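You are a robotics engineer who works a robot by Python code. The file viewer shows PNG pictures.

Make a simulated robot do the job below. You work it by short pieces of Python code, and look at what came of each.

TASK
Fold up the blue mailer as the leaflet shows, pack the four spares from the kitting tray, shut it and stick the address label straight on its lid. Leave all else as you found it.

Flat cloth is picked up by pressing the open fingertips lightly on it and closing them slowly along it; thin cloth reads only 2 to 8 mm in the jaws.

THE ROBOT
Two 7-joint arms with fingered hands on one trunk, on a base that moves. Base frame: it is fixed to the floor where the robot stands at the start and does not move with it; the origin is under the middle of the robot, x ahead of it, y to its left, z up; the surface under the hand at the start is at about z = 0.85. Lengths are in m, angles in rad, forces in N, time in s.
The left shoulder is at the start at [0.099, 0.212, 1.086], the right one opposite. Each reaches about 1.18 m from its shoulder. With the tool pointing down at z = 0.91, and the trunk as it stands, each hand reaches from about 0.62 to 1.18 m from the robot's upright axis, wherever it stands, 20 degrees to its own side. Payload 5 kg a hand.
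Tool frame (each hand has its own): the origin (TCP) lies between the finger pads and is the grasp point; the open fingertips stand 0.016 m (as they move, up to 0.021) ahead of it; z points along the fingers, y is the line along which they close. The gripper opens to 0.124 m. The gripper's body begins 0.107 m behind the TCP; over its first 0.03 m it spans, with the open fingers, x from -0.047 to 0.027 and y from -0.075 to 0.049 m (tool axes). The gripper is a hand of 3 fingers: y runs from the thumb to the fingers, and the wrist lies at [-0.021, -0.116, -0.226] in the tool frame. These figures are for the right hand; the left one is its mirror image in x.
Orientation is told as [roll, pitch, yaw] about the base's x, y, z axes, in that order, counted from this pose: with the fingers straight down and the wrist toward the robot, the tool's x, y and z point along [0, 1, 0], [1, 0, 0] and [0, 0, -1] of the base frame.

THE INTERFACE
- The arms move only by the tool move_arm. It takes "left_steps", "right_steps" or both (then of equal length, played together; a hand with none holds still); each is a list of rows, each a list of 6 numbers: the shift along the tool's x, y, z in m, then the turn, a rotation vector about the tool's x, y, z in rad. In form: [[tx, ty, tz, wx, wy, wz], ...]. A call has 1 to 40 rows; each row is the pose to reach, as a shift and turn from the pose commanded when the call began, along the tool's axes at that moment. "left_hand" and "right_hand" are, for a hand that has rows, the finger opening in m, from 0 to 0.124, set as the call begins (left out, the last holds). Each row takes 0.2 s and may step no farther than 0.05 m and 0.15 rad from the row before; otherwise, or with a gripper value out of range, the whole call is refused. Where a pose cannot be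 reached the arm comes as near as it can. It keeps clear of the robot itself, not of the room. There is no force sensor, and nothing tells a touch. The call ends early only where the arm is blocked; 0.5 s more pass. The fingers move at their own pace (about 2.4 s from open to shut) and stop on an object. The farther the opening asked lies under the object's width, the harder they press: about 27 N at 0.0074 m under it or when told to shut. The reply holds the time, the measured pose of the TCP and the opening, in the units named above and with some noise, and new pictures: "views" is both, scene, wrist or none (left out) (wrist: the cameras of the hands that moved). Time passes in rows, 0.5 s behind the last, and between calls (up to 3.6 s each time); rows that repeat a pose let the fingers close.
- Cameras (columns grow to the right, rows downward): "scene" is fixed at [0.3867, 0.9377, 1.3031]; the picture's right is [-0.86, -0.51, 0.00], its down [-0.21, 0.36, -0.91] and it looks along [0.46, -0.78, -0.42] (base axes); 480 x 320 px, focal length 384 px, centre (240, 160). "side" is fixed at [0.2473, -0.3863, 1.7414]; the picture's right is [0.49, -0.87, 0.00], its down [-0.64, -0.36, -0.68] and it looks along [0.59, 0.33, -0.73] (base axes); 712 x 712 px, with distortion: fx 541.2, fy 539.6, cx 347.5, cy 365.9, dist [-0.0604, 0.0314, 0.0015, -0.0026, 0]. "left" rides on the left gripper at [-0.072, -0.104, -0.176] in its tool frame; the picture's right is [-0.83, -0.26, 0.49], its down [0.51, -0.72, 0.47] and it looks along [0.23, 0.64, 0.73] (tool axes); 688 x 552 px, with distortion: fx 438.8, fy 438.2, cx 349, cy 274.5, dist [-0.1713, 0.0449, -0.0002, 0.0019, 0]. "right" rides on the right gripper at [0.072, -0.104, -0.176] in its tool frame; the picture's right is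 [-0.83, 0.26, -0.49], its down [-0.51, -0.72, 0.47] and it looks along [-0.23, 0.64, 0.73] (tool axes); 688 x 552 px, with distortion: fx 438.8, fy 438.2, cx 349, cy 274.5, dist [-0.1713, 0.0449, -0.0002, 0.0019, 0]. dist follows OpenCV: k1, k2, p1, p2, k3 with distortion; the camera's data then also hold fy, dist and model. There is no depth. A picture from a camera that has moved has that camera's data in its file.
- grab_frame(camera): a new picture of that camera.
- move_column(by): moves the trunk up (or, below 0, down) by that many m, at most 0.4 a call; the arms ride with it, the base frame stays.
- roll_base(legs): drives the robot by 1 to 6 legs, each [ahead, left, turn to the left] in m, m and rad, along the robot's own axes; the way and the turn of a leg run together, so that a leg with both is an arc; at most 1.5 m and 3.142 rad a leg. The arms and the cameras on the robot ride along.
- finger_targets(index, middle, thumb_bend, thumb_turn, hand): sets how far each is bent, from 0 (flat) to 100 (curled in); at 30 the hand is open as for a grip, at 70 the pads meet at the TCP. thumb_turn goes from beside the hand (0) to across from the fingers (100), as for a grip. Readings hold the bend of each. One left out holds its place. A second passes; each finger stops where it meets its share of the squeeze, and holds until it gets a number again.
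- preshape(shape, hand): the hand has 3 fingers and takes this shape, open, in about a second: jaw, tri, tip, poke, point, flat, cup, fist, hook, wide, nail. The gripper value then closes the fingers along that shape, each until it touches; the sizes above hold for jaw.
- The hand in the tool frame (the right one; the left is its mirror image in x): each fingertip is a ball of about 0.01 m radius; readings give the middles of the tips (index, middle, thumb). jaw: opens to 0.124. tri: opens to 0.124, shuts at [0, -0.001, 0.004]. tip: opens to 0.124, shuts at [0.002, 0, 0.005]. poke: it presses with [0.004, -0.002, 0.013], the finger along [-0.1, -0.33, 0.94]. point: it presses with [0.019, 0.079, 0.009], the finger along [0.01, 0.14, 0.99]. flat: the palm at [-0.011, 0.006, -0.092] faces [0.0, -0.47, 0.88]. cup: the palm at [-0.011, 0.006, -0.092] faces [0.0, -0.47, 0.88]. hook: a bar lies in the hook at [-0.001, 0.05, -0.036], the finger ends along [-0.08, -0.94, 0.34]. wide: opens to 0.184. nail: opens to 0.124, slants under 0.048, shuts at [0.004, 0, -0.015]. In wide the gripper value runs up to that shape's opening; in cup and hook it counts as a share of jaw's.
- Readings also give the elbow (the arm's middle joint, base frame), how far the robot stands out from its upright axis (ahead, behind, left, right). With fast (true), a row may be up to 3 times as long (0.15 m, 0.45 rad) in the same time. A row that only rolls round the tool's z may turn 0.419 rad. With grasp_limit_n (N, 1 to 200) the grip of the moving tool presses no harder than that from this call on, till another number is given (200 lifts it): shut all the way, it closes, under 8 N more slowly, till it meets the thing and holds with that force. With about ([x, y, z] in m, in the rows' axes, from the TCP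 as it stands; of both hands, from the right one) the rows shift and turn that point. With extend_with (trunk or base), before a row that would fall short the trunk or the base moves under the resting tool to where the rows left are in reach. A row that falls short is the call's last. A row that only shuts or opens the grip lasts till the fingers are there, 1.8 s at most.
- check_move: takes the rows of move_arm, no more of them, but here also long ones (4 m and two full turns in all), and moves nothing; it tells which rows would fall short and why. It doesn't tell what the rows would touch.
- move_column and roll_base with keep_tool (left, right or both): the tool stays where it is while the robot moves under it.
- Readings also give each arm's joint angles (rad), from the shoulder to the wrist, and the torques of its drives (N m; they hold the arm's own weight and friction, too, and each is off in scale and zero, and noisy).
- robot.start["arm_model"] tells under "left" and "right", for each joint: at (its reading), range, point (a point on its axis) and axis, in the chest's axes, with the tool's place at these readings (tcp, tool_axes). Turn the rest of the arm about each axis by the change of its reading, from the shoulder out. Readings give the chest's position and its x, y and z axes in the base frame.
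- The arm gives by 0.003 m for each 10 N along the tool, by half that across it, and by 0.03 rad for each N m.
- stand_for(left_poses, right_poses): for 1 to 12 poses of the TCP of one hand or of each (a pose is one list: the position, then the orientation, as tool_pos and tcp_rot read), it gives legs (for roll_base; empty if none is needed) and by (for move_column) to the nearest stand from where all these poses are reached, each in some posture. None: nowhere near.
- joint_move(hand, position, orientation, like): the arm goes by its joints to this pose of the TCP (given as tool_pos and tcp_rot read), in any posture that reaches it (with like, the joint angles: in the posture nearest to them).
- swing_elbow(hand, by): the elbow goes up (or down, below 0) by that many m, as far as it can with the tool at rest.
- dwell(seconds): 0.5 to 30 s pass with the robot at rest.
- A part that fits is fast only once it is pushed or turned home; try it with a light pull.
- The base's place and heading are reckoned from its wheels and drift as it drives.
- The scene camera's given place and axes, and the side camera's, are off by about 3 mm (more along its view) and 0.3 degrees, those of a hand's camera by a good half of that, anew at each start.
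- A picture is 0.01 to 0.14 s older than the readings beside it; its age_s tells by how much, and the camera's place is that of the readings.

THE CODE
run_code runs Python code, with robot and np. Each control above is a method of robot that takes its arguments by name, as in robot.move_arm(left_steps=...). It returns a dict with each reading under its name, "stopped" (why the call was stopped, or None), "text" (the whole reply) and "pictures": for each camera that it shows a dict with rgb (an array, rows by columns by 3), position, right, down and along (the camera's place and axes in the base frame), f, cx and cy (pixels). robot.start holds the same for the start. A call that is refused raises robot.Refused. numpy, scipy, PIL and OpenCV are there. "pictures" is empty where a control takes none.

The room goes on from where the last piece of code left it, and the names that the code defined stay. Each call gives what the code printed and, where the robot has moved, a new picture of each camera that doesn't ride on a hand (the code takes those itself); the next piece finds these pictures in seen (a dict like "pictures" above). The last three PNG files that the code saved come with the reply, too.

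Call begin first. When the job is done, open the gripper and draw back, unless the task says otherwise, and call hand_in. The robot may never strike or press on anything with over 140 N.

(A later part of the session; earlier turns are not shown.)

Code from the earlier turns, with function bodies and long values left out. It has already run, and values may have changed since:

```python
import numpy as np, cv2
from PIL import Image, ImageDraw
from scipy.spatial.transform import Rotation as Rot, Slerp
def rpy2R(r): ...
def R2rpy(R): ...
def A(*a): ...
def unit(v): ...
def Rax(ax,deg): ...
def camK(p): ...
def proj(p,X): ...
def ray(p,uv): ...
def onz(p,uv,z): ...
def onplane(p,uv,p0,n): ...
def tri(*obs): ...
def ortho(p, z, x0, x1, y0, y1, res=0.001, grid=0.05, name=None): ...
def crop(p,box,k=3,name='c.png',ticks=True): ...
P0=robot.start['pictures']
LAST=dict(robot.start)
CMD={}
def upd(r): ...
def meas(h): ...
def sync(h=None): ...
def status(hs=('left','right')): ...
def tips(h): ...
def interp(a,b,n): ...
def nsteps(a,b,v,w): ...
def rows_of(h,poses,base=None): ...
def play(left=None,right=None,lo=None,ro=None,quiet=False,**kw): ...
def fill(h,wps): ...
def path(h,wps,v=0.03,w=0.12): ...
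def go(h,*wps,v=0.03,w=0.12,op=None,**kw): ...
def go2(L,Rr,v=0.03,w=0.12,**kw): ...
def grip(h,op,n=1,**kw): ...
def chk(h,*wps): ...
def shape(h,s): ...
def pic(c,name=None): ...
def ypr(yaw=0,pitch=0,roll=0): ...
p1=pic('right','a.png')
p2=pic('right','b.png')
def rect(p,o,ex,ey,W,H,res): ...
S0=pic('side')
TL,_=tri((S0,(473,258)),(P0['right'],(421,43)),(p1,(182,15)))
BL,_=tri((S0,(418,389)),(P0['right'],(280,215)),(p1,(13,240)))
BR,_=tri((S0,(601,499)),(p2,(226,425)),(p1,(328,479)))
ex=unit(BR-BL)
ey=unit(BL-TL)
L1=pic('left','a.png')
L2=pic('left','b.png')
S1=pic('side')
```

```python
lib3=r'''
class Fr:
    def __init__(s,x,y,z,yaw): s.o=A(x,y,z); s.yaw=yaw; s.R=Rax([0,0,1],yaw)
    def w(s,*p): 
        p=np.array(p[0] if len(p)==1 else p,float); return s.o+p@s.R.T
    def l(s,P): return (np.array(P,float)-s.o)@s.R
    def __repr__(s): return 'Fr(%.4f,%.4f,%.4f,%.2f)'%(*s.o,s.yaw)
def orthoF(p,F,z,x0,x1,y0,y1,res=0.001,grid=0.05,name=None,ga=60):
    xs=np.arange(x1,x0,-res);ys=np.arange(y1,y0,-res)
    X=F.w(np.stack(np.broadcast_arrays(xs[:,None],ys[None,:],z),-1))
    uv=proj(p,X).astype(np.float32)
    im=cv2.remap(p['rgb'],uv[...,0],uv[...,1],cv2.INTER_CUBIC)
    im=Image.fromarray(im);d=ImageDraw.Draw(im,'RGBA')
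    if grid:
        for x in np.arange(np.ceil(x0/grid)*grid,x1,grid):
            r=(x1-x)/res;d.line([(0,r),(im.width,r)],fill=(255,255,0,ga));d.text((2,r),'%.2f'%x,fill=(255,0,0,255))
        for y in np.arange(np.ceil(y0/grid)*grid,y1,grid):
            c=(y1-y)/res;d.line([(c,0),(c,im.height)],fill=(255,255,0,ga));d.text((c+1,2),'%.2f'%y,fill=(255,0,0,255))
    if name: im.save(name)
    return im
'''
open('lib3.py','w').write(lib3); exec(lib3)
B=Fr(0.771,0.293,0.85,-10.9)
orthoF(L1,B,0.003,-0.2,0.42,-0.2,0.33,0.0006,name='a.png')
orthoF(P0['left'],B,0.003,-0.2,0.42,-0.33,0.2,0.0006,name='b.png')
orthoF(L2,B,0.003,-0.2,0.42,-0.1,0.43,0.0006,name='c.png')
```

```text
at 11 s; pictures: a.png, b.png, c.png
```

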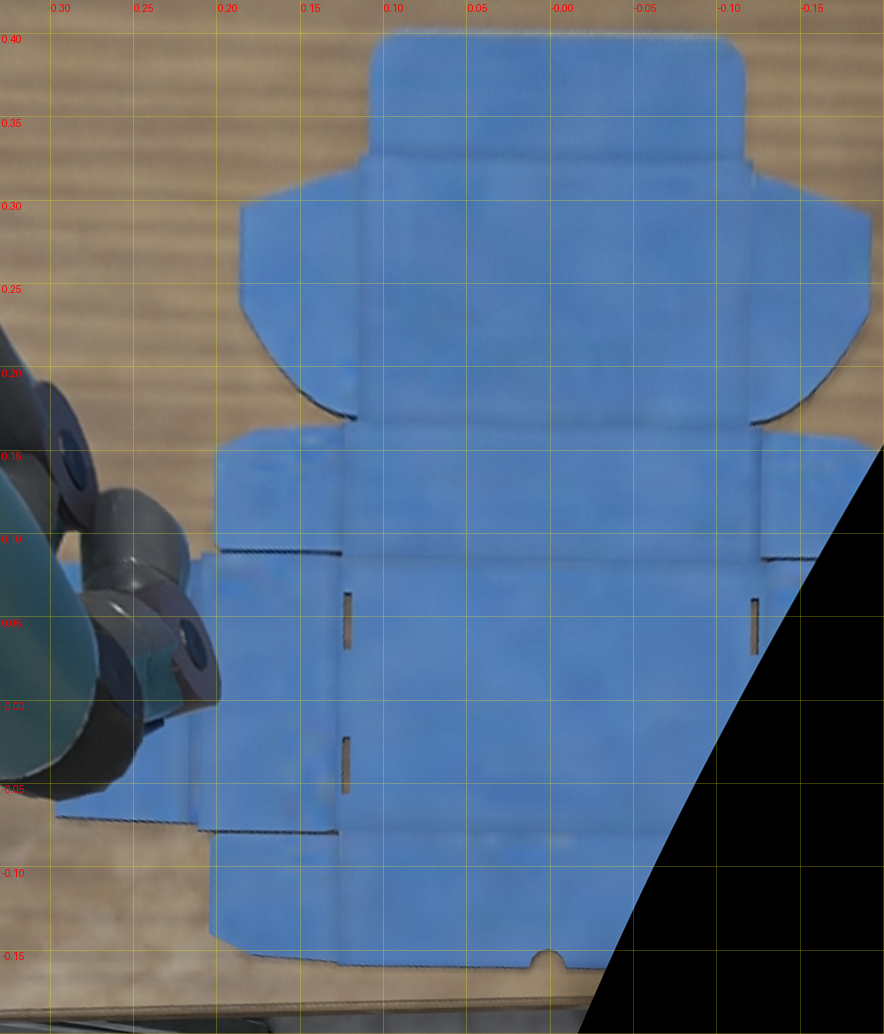

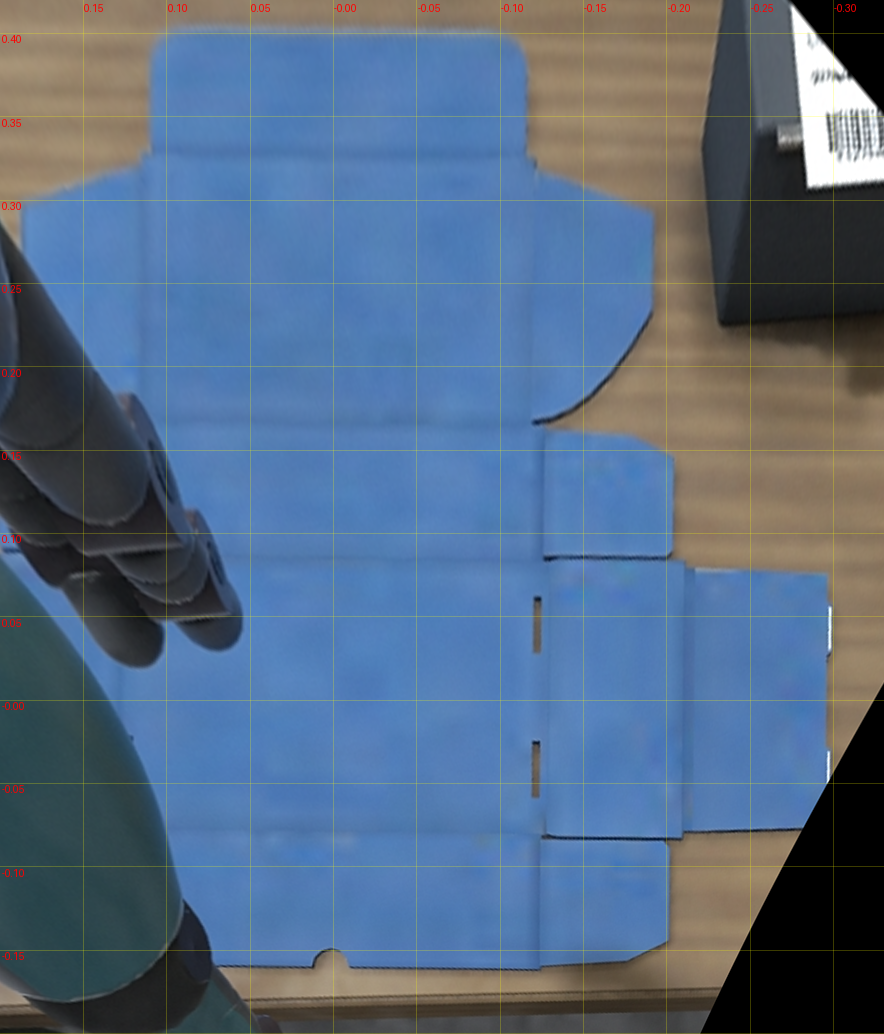

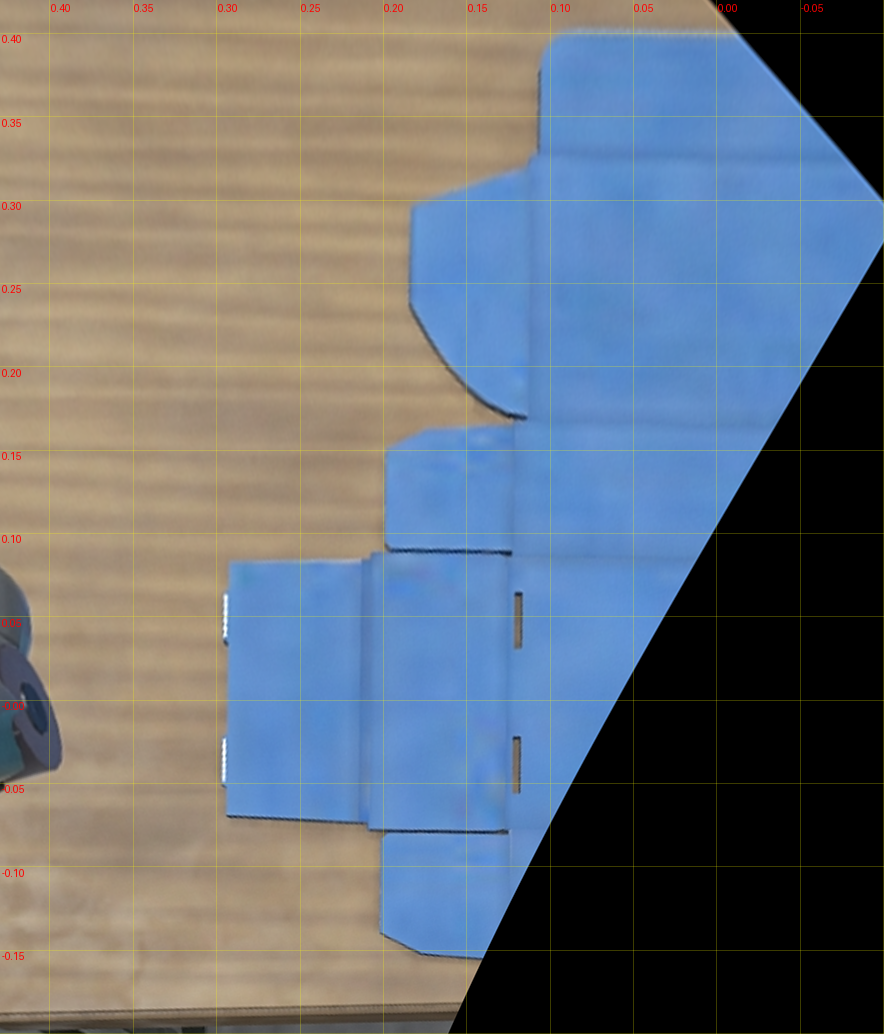

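```python
B=Fr(0.7737,0.2925,0.85,-11.6)
go('right',(A(0.66,-0.30,1.15),ypr(0,-20)))
go('left',(A(0.66,0.36,1.15),ypr(0,-20)))
print(chk('left',(A(0.55,0.55,1.2),ypr(75,-35))))
go('left',(A(0.55,0.55,1.2),ypr(75,-35)))
p=pic('left','a.png')
print(proj(p,A(0.3867,0.9377,1.3031)))
```

```text
right p [ 0.66   -0.2987  1.1492] rpy [  0.2 -20.    0.1] err mm [ 0.   1.3 -0.8] deg [0.2 0.  0.1] op 0.0002 bend [99.0, 100.0, 84.0, 83.0] q [ 2.05  1.2  -0.76  2.27 -2.02  1.56 -2.23]
left p [0.6609 0.362  1.1498] rpy [ -0.2 -19.9   0.2] err mm [ 0.9  2.  -0.2] deg [-0.2  0.1  0.2] op 0.0001 bend [99.0, 100.0, 85.0, 83.0] q [ 1.74  1.21 -0.4   2.22  1.13 -1.58  0.74]
left hand would fall short: row 1 (row 1: joint 1, 6 at its end (1 is at the shoulder); short by 0.071 m and 0.436 rad; another posture of the arm reaches the last pose; with extend_with the robot looks for a place from which the rows are in reach)
left fingertips at the last pose, as now bent (base frame): [[0.546, 0.504, 1.253], [0.524, 0.509, 1.252], [0.577, 0.547, 1.231]]
large err left 0.07188692509768375 t: 19.4
left_tool_pos: [0.587, 0.4907, 1.1832]
left_tcp_rot: [0.046, -0.531, 0.865]
left_opening: 0.0001
left_shape: fist
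left_bend: [99.0, 100.0, 85.0, 83.0]
left_fingertips: [[-0.0086, -0.0064, -0.0695], [0.0137, -0.0085, -0.0687], [-0.0265, 0.0198, -0.023]]
left_joint angles: [2.955, 1.375, -1.731, 2.332, 0.817, -2.009, 1.36]
left_joint torques: [20.59, -11.14, 15.31, -3.99, -1.34, 0.42, -0.77]
left p [0.587  0.4907 1.1832] rpy [  2.6 -30.4  49.6] err mm [ 37.  -59.3 -16.8] deg [ -3.    4.1 -24. ] op 0.0001 bend [99.0, 100.0, 85.0, 83.0] q [ 2.96  1.38 -1.73  2.33  0.82 -2.01  1.36]
[ 11.2749 358.8985]
at 19 s; pictures: scene, side, a.png
```

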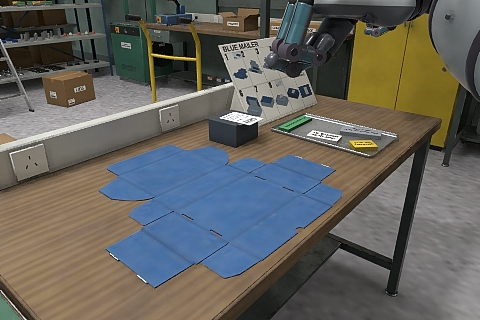

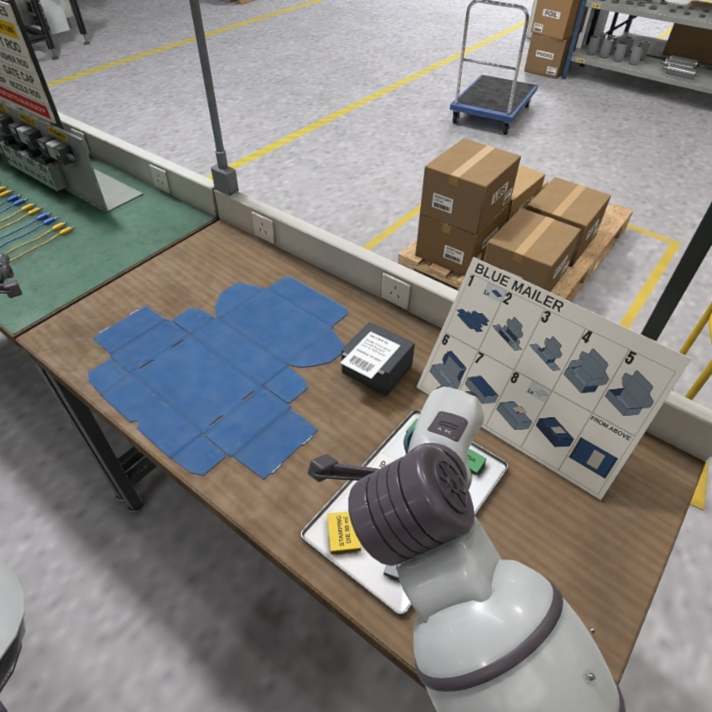

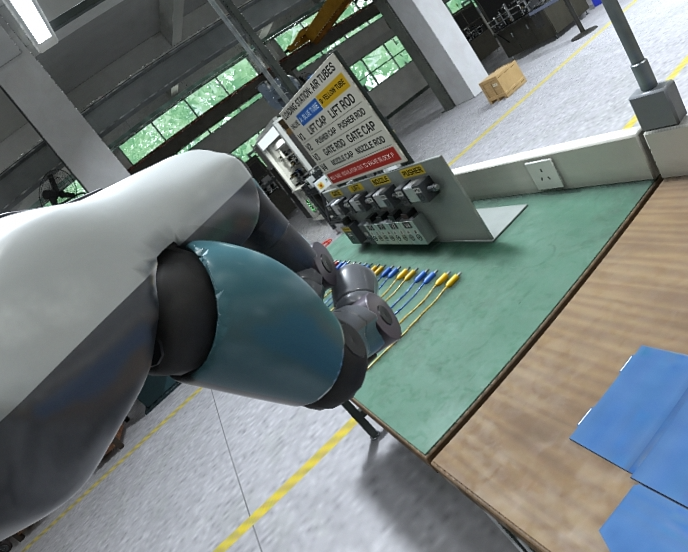

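```python
r=upd(robot.move_arm(left_steps=[[0,0,0,0,0,0]])); print(r['text']); sync('left')
lib4=r'''
AM=robot.start['arm_model']
def chest(): return np.array(LAST['chest position'],float), np.array(LAST['chest axes'],float).T
def fk(h,q,ch=None,full=False):
    m=AM[h];R=np.eye(3);t=np.zeros(3);ax=[];pt=[]
    for i in range(7):
        a=unit(m['axis'][i]);p=np.array(m['point'][i]);ax.append(R@a);pt.append(R@p+t)
        Ri=Rot.from_rotvec(a*(q[i]-m['at'][i])).as_matrix()
        t=R@(p-Ri@p)+t;R=R@Ri
    cp,cR=ch or chest()
    u,_,vt=np.linalg.svd(np.array(m['tool_axes']).T)
    P=cp+cR@(R@np.array(m['tcp'])+t);RR=cR@R@(u@vt)
    if full: return P,RR,np.array(ax)@cR.T,cp+np.array(pt)@cR.T
    return P,RR
def ik(h,p,R,q0=None,ch=None,it=60,mg=0.04):
    q=np.array(LAST[h+'_joint angles'] if q0 is None else q0,float);rg=np.array(AM[h]['range'])
    lo,hi=rg[:,0]+mg,rg[:,1]-mg
    for k in range(it):
        P,RR,ax,pt=fk(h,q,ch,True)
        e=np.r_[p-P,0.3*Rot.from_matrix(R@RR.T).as_rotvec()]
        if np.linalg.norm(e)<2e-4: break
        J=np.r_[np.cross(ax,P-pt).T,0.3*ax.T]
        W=np.ones(7)
        for _ in range(3):
            Jw=J*W;dq=W*(Jw.T@np.linalg.solve(Jw@Jw.T+1e-4*np.eye(6),e))
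            bad=((q<=lo+1e-6)&(dq<0))|((q>=hi-1e-6)&(dq>0))
            if not (bad&(W>0)).any(): break
            W[bad]=0
        s=np.abs(dq).max()
        if s>0.3: dq*=0.3/s
        q=np.clip(q+dq,lo,hi)
    return q,float(np.linalg.norm(e))
_play=play
def play(left=None,right=None,check=True,**kw):
    if check:
        for h,s in (('left',left),('right',right)):
            if s is not None and len(s)>0:
                st=int(np.ceil(len(s)/39)); ss=list(s[st-1::st]);
                if (len(s)%st): ss.append(s[-1])
                if max(np.linalg.norm(x[0]-CMD[h][0])+Rot.from_matrix(x[1].T@CMD[h][1]).magnitude()*0.3 for x in ss)<0.004: continue
                t=robot.check_move(**{h+'_steps':rows_of(h,ss)})['text']
                if 'every row is in reach' not in t: raise RuntimeError('NOT MOVED: '+t)
    ok=_play(left=left,right=right,**kw)
    for h in ('left','right'):
        if np.linalg.norm(meas(h)[0]-CMD[h][0])>0.025: print('resync',h); sync(h); ok=False
    return ok
'''
open('lib4.py','w').write(lib4); exec(lib4)
for h in ('left','right'):
    P,RR=fk(h,LAST[h+'_joint angles']); print(P-meas(h)[0], Rot.from_matrix(RR@meas(h)[1].T).as_rotvec())
go('left',(A(0.68,0.30,1.13),ypr(0,-20)))
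```

```text
t: 19.7
left_tool_pos: [0.5844, 0.4912, 1.1823]
left_tcp_rot: [0.046, -0.531, 0.865]
left_opening: 0.0001
left_shape: fist
left_bend: [99.0, 100.0, 85.0, 83.0]
left_fingertips: [[-0.0086, -0.0064, -0.0695], [0.0137, -0.0085, -0.0687], [-0.0265, 0.0198, -0.023]]
left_joint angles: [2.953, 1.375, -1.73, 2.332, 0.815, -2.011, 1.36]
left_joint torques: [19.78, -11.2, 15.96, -4.36, -1.23, 0.54, -0.78]
left_elbow: [0.1968, 0.6785, 1.1667]
right_tool_pos: [0.6591, -0.2993, 1.1483]
right_tcp_rot: [0.004, -0.348, 0.002]
right_opening: 0.0002
right_shape: fist
right_bend: [99.0, 100.0, 84.0, 83.0]
right_fingertips: [[0.0085, -0.0072, -0.0685], [-0.0137, -0.0086, -0.07], [0.0252, 0.0203, -0.0239]]
right_joint angles: [2.058, 1.203, -0.759, 2.265, -2.014, 1.564, -2.232]
right_joint torques: [23.66, 4.43, 14.97, -1.65, -1.51, -0.53, 0.32]
right_elbow: [0.2942, -0.6486, 1.0825]
left joints allow a turn about the tool's z of: [2.967, 0.0]
trunk travel left (down, up): [-0.275, 0.288]
robot x, y, heading: [-0.0039, -0.0006, 0.0]
stands out: [0.685, 0.297, 0.756, 0.74]
chest position: [0.0827, -0.0005, 1.0974]
chest axes: [[0.8069, 0.0, -0.5907], [0.0, 1.0, 0.0], [0.5907, 0.0, 0.8069]]
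[ 0.0012 -0.001   0.0008] [ 0.0012 -0.0013 -0.0006]
[-0.0002 -0.001   0.0023] [-0.0003  0.     -0.0041]
left p [0.6795 0.2975 1.133 ] rpy [ -0.1 -20.    0.3] err mm [-0.5 -2.5  3. ] deg [-0.1  0.   0.3] op 0.0001 bend [99.0, 100.0, 85.0, 83.0] q [ 2.55  1.28 -1.41  2.25  1.14 -1.34  1.01]
at 22 s; pictures: scene, side
```

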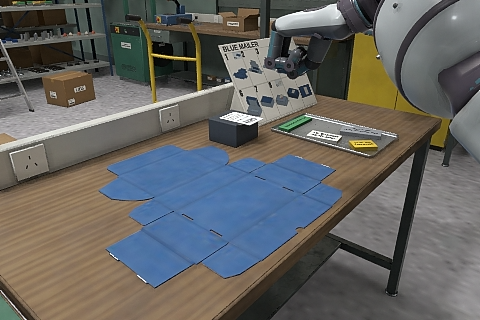

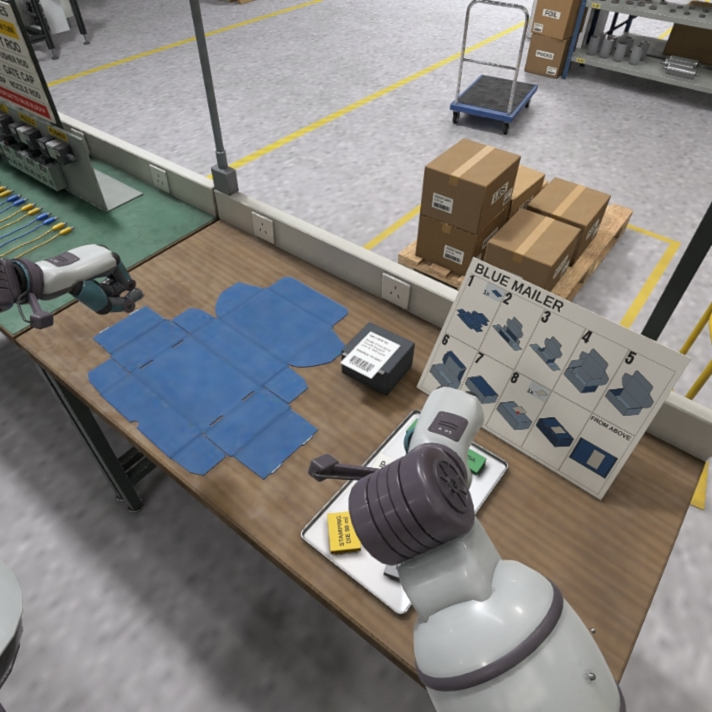

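```python
CH={}
CH[0]=chest()
r=upd(robot.move_column(by=0.1)); print(r['chest position'],r['chest axes'],r['trunk travel left (down, up)'],r['left_tool_pos'],r['left_tcp_rot'],r['stopped']); CH[0.1]=chest()
r=upd(robot.move_column(by=0.1)); print(r['chest position'],r['chest axes'],r['trunk travel left (down, up)'],r['left_tool_pos'],r['left_tcp_rot'],r['stopped']); CH[0.2]=chest()
sync(); status()
```

```text
[0.0665, 0.0005, 1.189] [[0.8537, 0.0001, -0.5207], [-0.0001, 1.0, 0.0001], [0.5207, 0.0, 0.8537]] [-0.375, 0.188] [0.6809, 0.301, 1.2313] [-0.005, -0.353, 0.003] None
[0.0418, -0.0008, 1.2926] [[0.9209, 0.0001, -0.3898], [0.0, 1.0, 0.0001], [0.3898, 0.0, 0.9209]] [-0.475, 0.088] [0.6823, 0.2996, 1.329] [0.0, -0.349, 0.002] None
left p [0.6823 0.2996 1.329 ] rpy [  0.  -20.    0.1] err mm [0. 0. 0.] deg [0. 0. 0.] op 0.0001 bend [99.0, 100.0, 85.0, 83.0] q [ 1.52  0.95 -0.44  2.16  0.91 -1.71  0.72]
right p [ 0.6625 -0.2997  1.3489] rpy [  0.3 -19.8   0.1] err mm [0. 0. 0.] deg [0. 0. 0.] op 0.0002 bend [99.0, 100.0, 84.0, 83.0] q [ 1.74  1.1  -0.67  2.18 -2.09  1.6  -2.31]
at 25 s; pictures: scene, side
```

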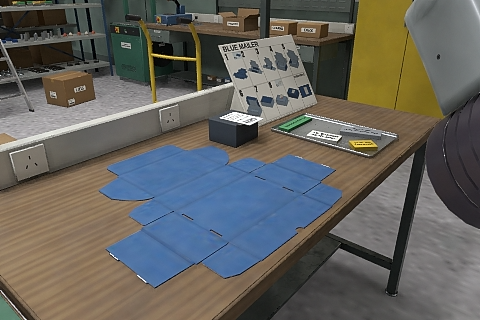

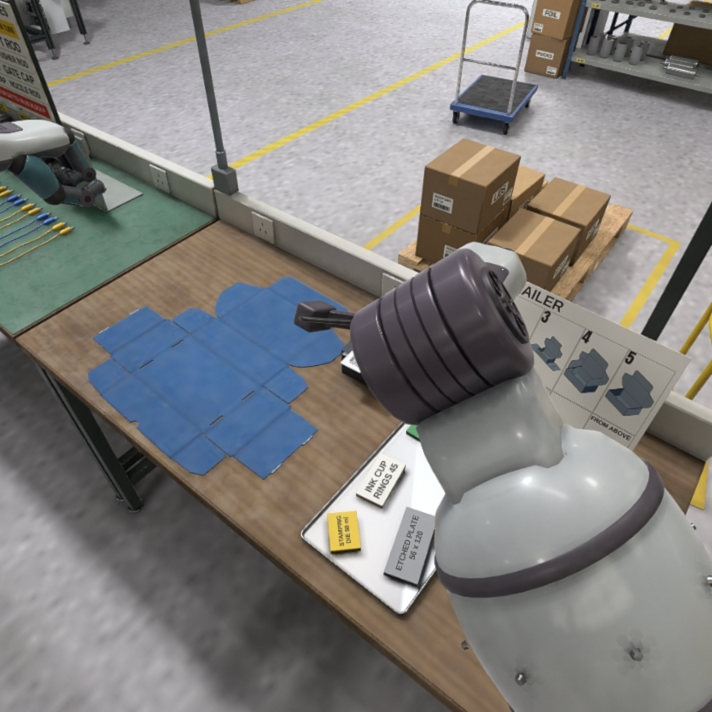

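```python
qs=[np.array(robot.start['right_joint angles']),A(1.74,1.1,-0.67,2.18,-2.09,1.6,-2.31),A(2.5,1.3,-1.4,2.0,-2,1.2,-2)]
for hgt in (0,0.2):
  for d in (0.7,0.85):
    print('h',hgt,'d',d)
    for pitch in (-60,-30,0,20,40):
        s=''
        for yaw in range(-120,181,20):
            ok=False
            for q0 in qs:
                q,e=ik('right',A(d,-0.1,0.9),ypr(yaw,pitch),q0,CH[hgt],it=40)
                if e<1e-3: ok=True;break
            s+=' %4s'%(yaw if ok else '.')
        print('%4d:'%pitch,s)
```

```text
h 0 d 0.7
 -60:     .    .    .    .    .    .    .    .   40   60   80  100    .    .    .    .
 -30:     . -100  -80  -60  -40  -20    0   20   40   60   80    .    .    .    .    .
   0:  -120 -100  -80  -60  -40  -20    0   20   40    .    .    .    .    .    .  180
  20:  -120 -100  -80  -60  -40  -20    0   20   40    .    .    .    .    .    .  180
  40:  -120 -100  -80  -60  -40  -20    0   20   40    .    .    .    .    .  160  180
h 0 d 0.85
 -60:     .    .    .    .  -40    .    .    .   40   60   80  100    .    .    .    .
 -30:     .    .  -80  -60  -40  -20    0   20   40   60   80  100  120    .    .    .
   0:  -120 -100  -80  -60  -40  -20    0   20   40    .    .    .    .    .    .  180
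  20:  -120 -100  -80  -60  -40  -20    0   20    .    .    .    .    .    .    .  180
  40:  -120 -100  -80  -60  -40  -20    0   20    .    .    .    .    .    .  160  180
h 0.2 d 0.7
 -60:     .    .    .    .    .    .    .    .   40   60   80  100  120    .    .    .
 -30:     . -100  -80  -60  -40  -20    .    .   40   60   80  100    .    .    .    .
   0:  -120 -100  -80  -60  -40  -20    0   20   40    .    .    .    .    .    .  180
  20:  -120 -100  -80  -60  -40  -20    0   20   40    .    .    .    .    .    .  180
  40:  -120 -100  -80  -60  -40  -20    0   20   40    .    .    .    .    .  160  180
h 0.2 d 0.85
 -60:     .    .    .    .  -40    .    .    .   40   60   80    .    .    .    .    .
 -30:     . -100  -80  -60  -40  -20    .   20   40   60   80  100    .    .    .    .
   0:  -120 -100  -80  -60  -40  -20    0   20   40    .    .    .    .    .    .    .
  20:  -120 -100  -80  -60  -40  -20    0   20    .    .    .    .    .    .    .  180
  40:  -120 -100  -80  -60  -40  -20    0   20    .    .    .    .    .    .  160  180
at 25 s; pictures: none, as the robot has not moved
```

```python
r=upd(robot.roll_base(legs=[[0.0,0.45,0.0],[0,0,-0.2025]])); print(r['text'])
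r=upd(robot.move_column(by=-0.1)); sync(); status()
```

```text
t: 31.2
left_tool_pos: [0.723, 0.6129, 1.3335]
left_tcp_rot: [0.0, -0.351, -0.19]
left_opening: 0.0001
left_shape: fist
left_bend: [99.0, 100.0, 85.0, 83.0]
left_fingertips: [[-0.0086, -0.0064, -0.0695], [0.0137, -0.0085, -0.0687], [-0.0265, 0.0198, -0.023]]
left_joint angles: [1.529, 0.946, -0.438, 2.157, 0.913, -1.709, 0.724]
left_joint torques: [35.84, 8.37, 14.39, 2.27, -0.8, 1.17, -0.79]
left_elbow: [0.4416, 0.9684, 1.1905]
right_tool_pos: [0.5873, 0.0305, 1.3489]
right_tcp_rot: [0.002, -0.348, -0.189]
right_opening: 0.0002
right_shape: fist
right_bend: [99.0, 100.0, 84.0, 83.0]
right_fingertips: [[0.0085, -0.0072, -0.0685], [-0.0137, -0.0086, -0.07], [0.0252, 0.0203, -0.0239]]
right_joint angles: [1.737, 1.101, -0.674, 2.18, -2.091, 1.597, -2.306]
right_joint torques: [27.65, 5.76, 15.94, -0.54, -1.33, -0.61, 0.24]
right_elbow: [0.1662, -0.2242, 1.2563]
trunk travel left (down, up): [-0.475, 0.088]
robot x, y, heading: [-0.0003, 0.4503, -0.194]
stands out: [0.708, 0.26, 0.687, 0.724]
chest position: [0.038, 0.4413, 1.2936]
chest axes: [[0.9044, -0.1752, -0.3891], [0.1905, 0.9817, 0.0006], [0.3818, -0.0747, 0.9212]]
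left p [0.7215 0.6146 1.2313] rpy [ -0.2 -20.3 -11. ] err mm [0. 0. 0.] deg [0. 0. 0.] op 0.0001 bend [99.0, 100.0, 85.0, 83.0] q [ 1.6   0.87 -0.3   2.21  0.88 -1.82  0.68]
right p [0.5878 0.0313 1.2505] rpy [  0.2 -20.1 -10.9] err mm [0. 0. 0.] deg [0. 0. 0.] op 0.0002 bend [99.0, 100.0, 84.0, 83.0] q [ 1.84  1.11 -0.6   2.22 -2.07  1.64 -2.3 ]
at 33 s; pictures: scene, side
```

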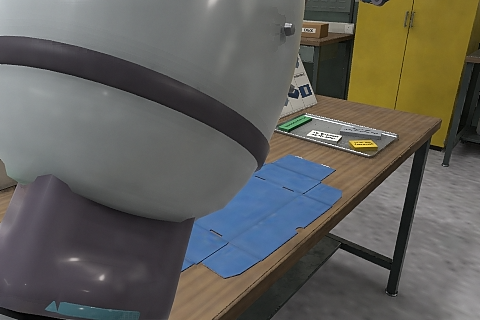

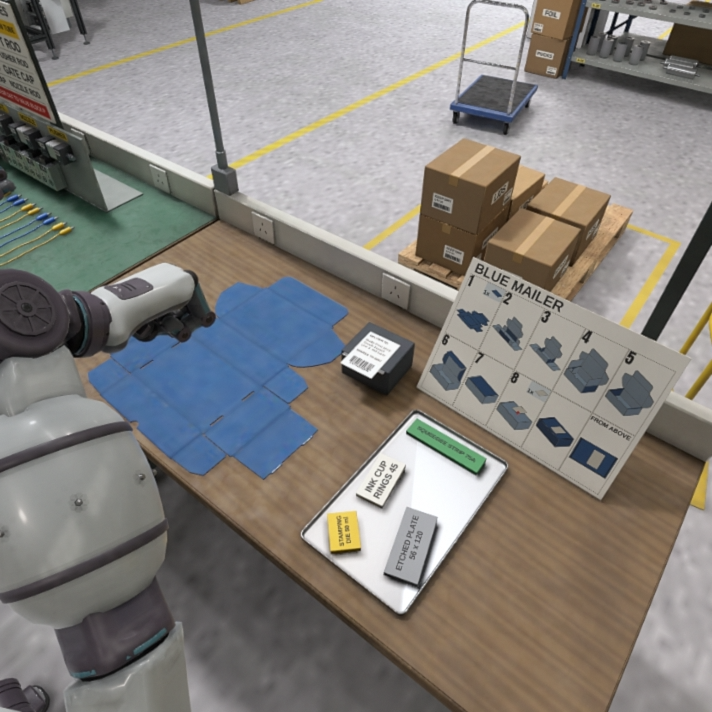

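```python
T=Fr(0.7737,0.2925,0.85,-11.6)   # fixed table frame
def bR(yaw=0,pitch=0,roll=0,F=None): return ypr((F or T).yaw+yaw,pitch,roll)
go('right',(T.w(0.0,-0.10,0.17),bR(0,0)))
go('left',(T.w(0.05,0.13,0.16),bR(-60,-30)))
p=pic('left','a.png')
print(proj(p,meas('right')[0]))
```

```text
right p [0.7538 0.1917 1.0181] rpy [ -0.4   0.3 -11.6] err mm [ 0.2 -2.8 -1.9] deg [-0.3  0.4  0. ] op 0.0002 bend [99.0, 100.0, 84.0, 83.0] q [ 1.77  0.64 -0.97  1.87 -2.32  1.68 -2.19]
left p [0.8486 0.4103 1.0087] rpy [ -0.2 -29.8 -71.6] err mm [-0.2  0.5 -1.3] deg [ 0.1  0.3 -0.1] op 0.0001 bend [99.0, 100.0, 85.0, 83.0] q [ 1.36  0.59 -0.43  1.63  1.49 -1.13 -0.55]
[511.0266 131.1042]
at 38 s; pictures: scene, side, a.png
```

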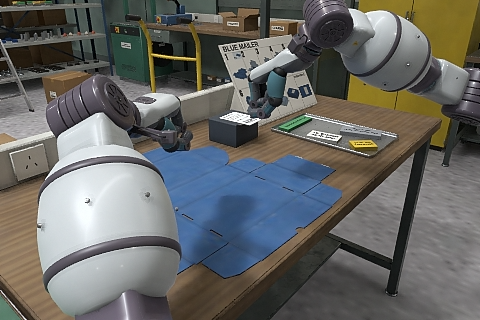

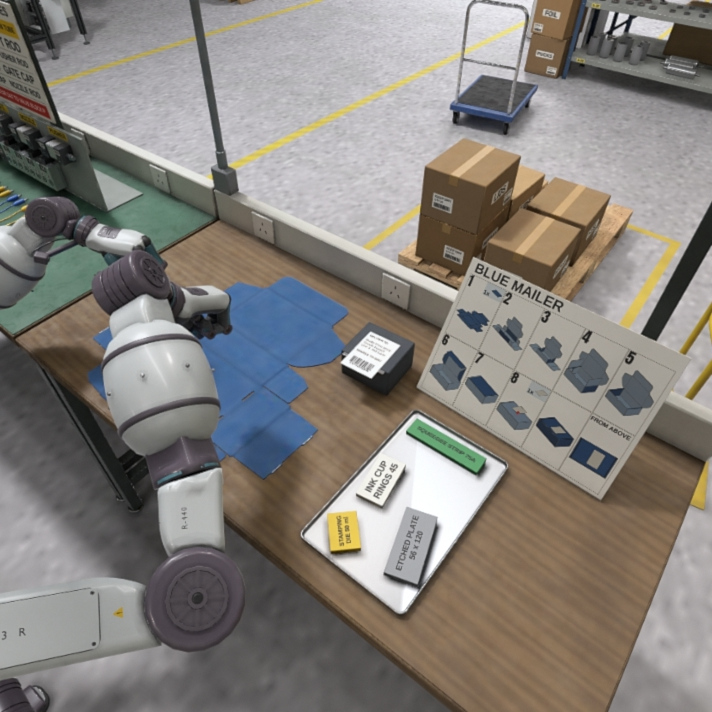

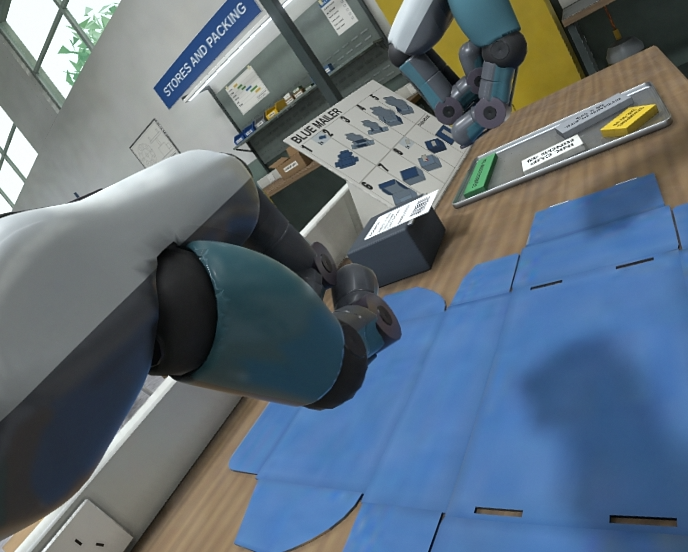

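```python
go('left',(T.w(0.13,0.03,0.27),bR(-60,-40)))
def prof(p,h='right',xp=0.0,res=0.0005,title=''):
    P,R=meas(h)
    ys=np.arange(0.15,-0.13,-res);zs=np.arange(-0.2,0.04,res)
    X=P+np.stack(np.broadcast_arrays(xp,ys[None,:],zs[:,None]),-1)@R.T
    uv=proj(p,X).astype(np.float32)
    im=Image.fromarray(cv2.remap(p['rgb'],uv[...,0],uv[...,1],cv2.INTER_CUBIC));d=ImageDraw.Draw(im,'RGBA')
    for y in np.arange(-0.12,0.15,0.02):
        c=(0.15-y)/res;d.line([(c,0),(c,im.height)],fill=(255,255,0,50));d.text((c+1,2),'%d'%round(y*1000),fill=(255,0,0,255))
    for z in np.arange(-0.18,0.04,0.02):
        c=(z+0.2)/res;d.line([(0,c),(im.width,c)],fill=(255,255,0,50));d.text((1,c),'%d'%round(z*1000),fill=(255,0,0,255))
    for t in LAST[h+'_fingertips']:
        c=(0.15-t[1])/res;rr=(t[2]+0.2)/res;d.ellipse([c-3,rr-3,c+3,rr+3],fill=(255,0,0,255))
    d.text((200,20),title,fill=(0,255,0,255))
    return im
def sheet(ims,n,name):
    w,h=ims[0].size;m=(len(ims)+n-1)//n;S=Image.new('RGB',(w*n,h*m))
    for i,im in enumerate(ims): S.paste(im,((i%n)*w,(i//n)*h))
    S.save(name)
ims=[]
for s_,o in (('jaw',None),('jaw',0.0),('nail',0.04),('nail',0.005),('point',None),('poke',None),('flat',None),('hook',None)):
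    shape('right',s_)
    if o is not None: grip('right',o,quiet=True); upd(robot.dwell(seconds=1))
    p=pic('left'); print(s_,o,LAST['right_bend'],LAST['right_fingertips'])
    ims.append(prof(p,title=s_+str(o)))
sheet(ims[:4],2,'a.png');sheet(ims[4:],2,'b.png');Image.fromarray(p['rgb']).save('c.png')
```

```text
left p [0.9088 0.2971 1.121 ] rpy [ -0.3 -39.7 -71.3] err mm [1.7 1.4 1. ] deg [0.2 0.3 0.1] op 0.0001 bend [99.0, 100.0, 85.0, 83.0] q [ 1.57  0.37 -0.45  1.41  1.45 -1.05 -0.56]
jaw None [33.0, 36.0, 33.0, 97.0] [[0.01, 0.0659, 0.0058], [-0.0152, 0.062, 0.0054], [0.003, -0.0673, 0.0039]]
jaw 0.0 [70.0, 72.0, 71.0, 100.0] [[0.0041, 0.0048, 0.0049], [-0.0162, 0.0016, 0.003], [-0.0025, -0.0055, 0.002]]
nail 0.04 [68.0, 93.0, 50.0, 100.0] [[0.004, 0.0295, -0.0146], [-0.0131, -0.0047, -0.0569], [0.002, -0.031, -0.0161]]
nail 0.005 [74.0, 93.0, 50.0, 100.0] [[0.0057, 0.0133, -0.0144], [-0.0131, -0.0047, -0.0569], [0.0026, -0.0135, -0.0155]]
point None [26.0, 99.0, 97.0, 61.0] [[0.0191, 0.0822, -0.002], [-0.0139, -0.0091, -0.0671], [0.0214, 0.0412, -0.0318]]
poke None [68.0, 91.0, 100.0, 97.0] [[0.0033, 0.0078, 0.0057], [-0.0129, -0.0039, -0.0539], [0.0125, -0.0008, -0.0471]]
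flat None [4.0, 1.0, 34.0, 20.0] [[0.0143, 0.1107, -0.0223], [-0.0169, 0.1288, -0.0212], [0.0539, 0.0672, -0.0565]]
hook None [56.0, 48.0, 75.0, 15.0] [[0.0119, 0.0428, -0.0183], [-0.0148, 0.0493, -0.009], [0.062, 0.0609, -0.0531]]
at 61 s; pictures: scene, side, a.png, b.png, c.png
```

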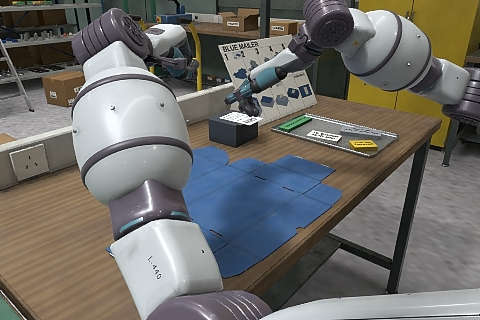

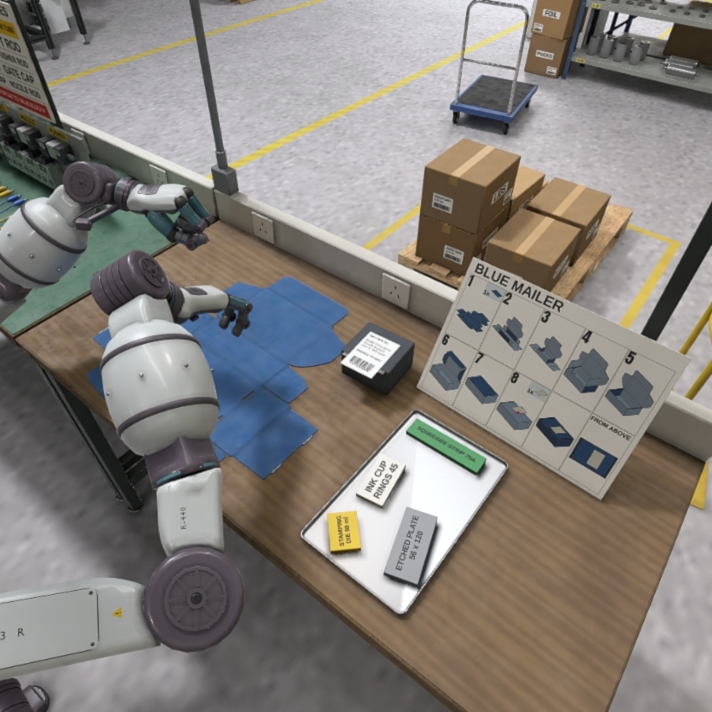

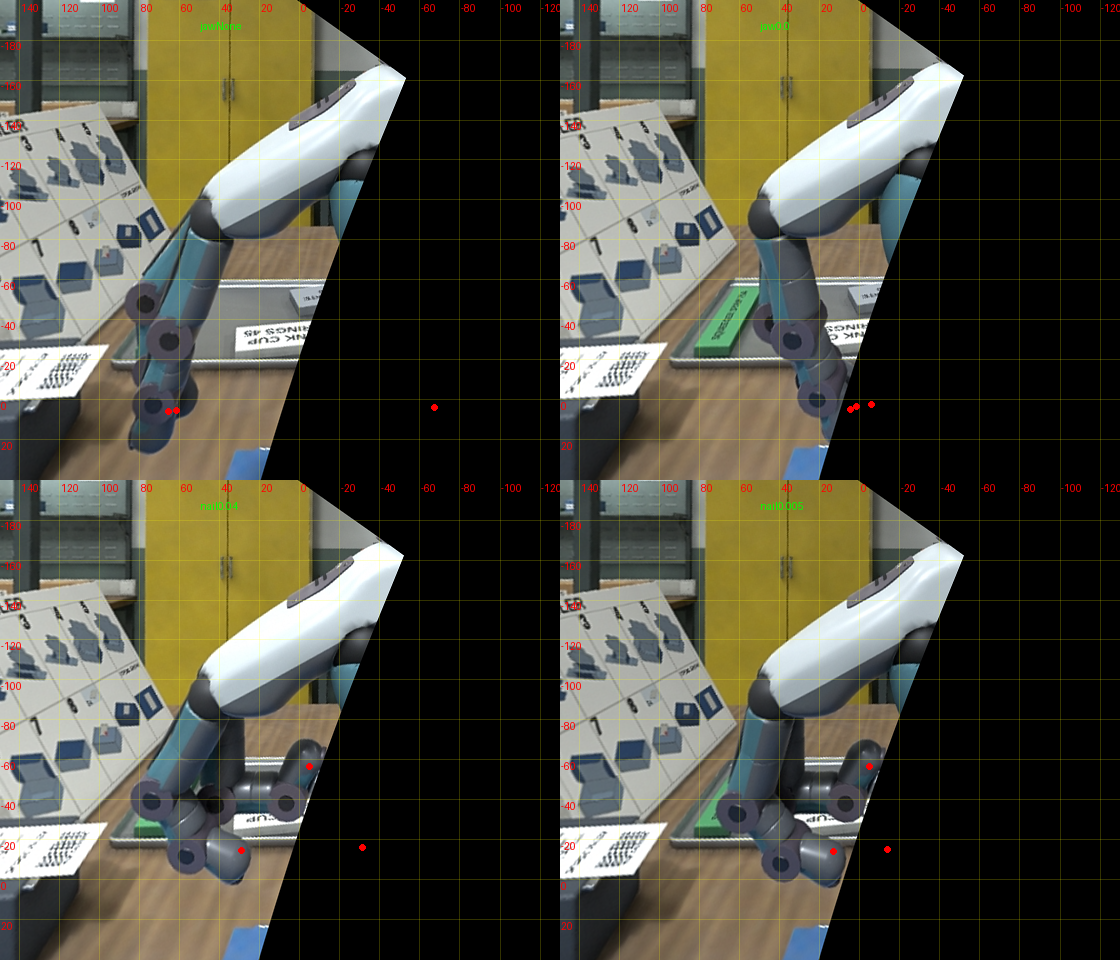

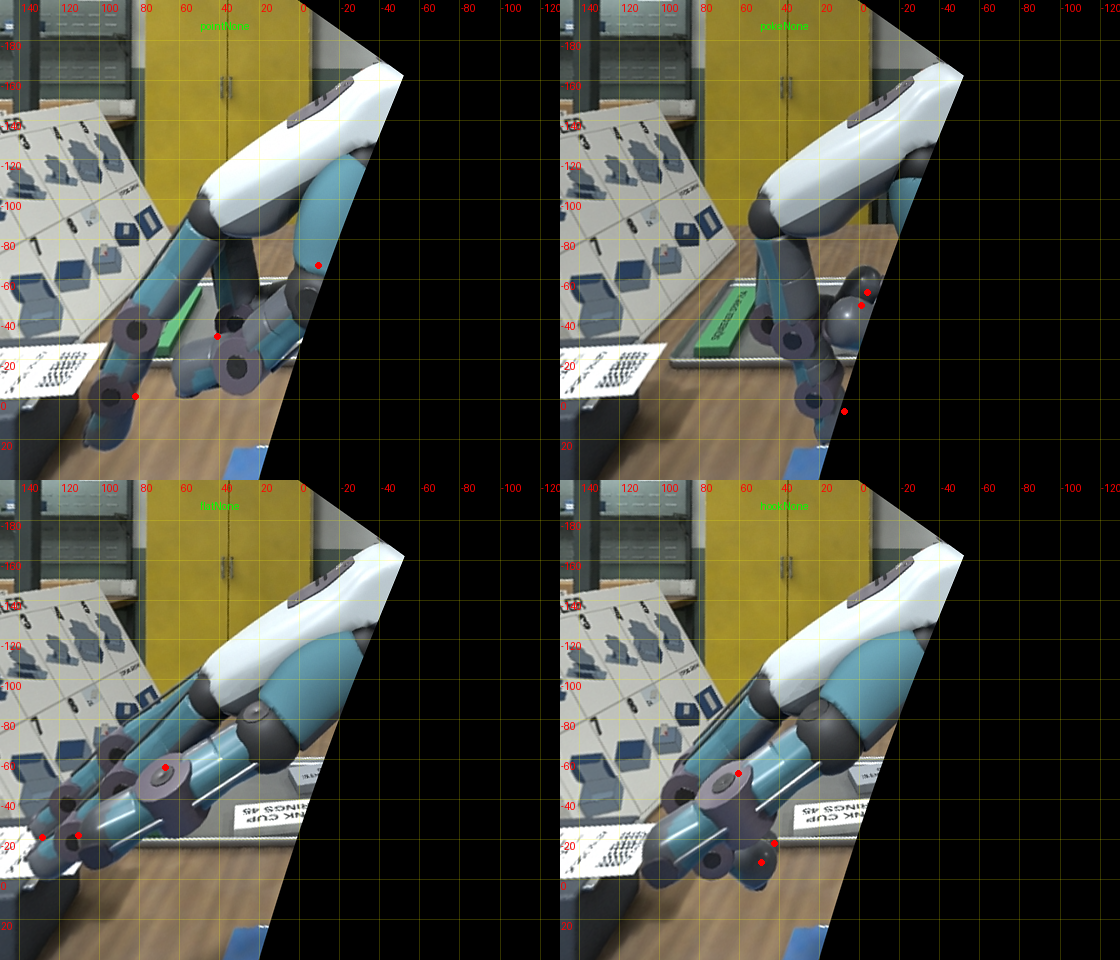

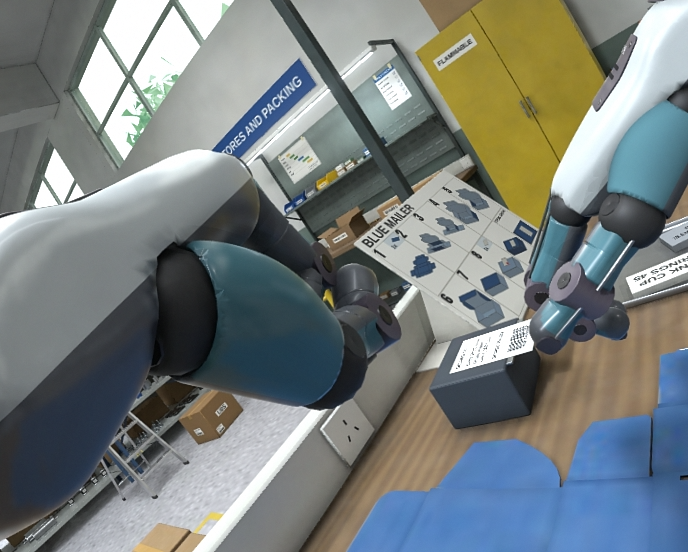

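```python
def avg(n=6):
    P={'left':[],'right':[]};Q={'left':[],'right':[]}
    for i in range(n):
        upd(robot.dwell(seconds=0.5))
        for h in P: p,R=meas(h);P[h].append(p);Q[h].append(R)
    return {h:(np.mean(P[h],0),Rot.from_matrix(np.array(Q[h])).mean().as_matrix(),np.std(P[h],0)) for h in P}
def shape(h,s,op=None):
    upd(robot.preshape(shape=s,hand=h))
    if op is not None: grip(h,op,quiet=True)
    upd(robot.dwell(seconds=1.0))
shape('right','fist')
go2([(T.w(-0.05,0.22,0.2),bR(0,0))],[(T.w(-0.05,-0.22,0.2),bR(0,0))])
a=avg(8)
for h in a: print(h,(a[h][0]-CMD[h][0])*1000,a[h][2]*1000,np.degrees(Rot.from_matrix(a[h][1]@CMD[h][1].T).as_rotvec()))
L3=pic('left');R3=pic('right')
orthoF(L3,T,0.002,-0.2,0.42,-0.2,0.33,0.0006,name='a.png')
orthoF(R3,T,0.002,-0.2,0.42,-0.33,0.2,0.0006,name='b.png')
```

```text
left p [0.7686 0.5211 1.0513] rpy [  0.    0.  -11.5] err mm [-0.4  3.   1.3] deg [0.  0.  0.1] op 0.0001 bend [99.0, 100.0, 85.0, 83.0] q [ 1.56  0.73 -0.6   2.    0.83 -1.81  0.74]
right p [0.6793 0.0878 1.0486] rpy [ -0.1   0.1 -11.3] err mm [-1.2  0.8 -1.4] deg [-0.1  0.1  0.3] op 0.0 bend [100.0, 100.0, 85.0, 83.0] q [ 1.72  0.89 -0.85  2.02 -2.17  1.66 -2.26]
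left [1.3166 1.952  1.1875] [0.0661 0.0331 0.0331] [0.0791 0.1008 0.0835]
right [-0.8216  0.5527 -1.675 ] [0.0696 0.     0.0433] [-0.1009  0.0789  0.2555]
at 70 s; pictures: scene, side, a.png, b.png
```

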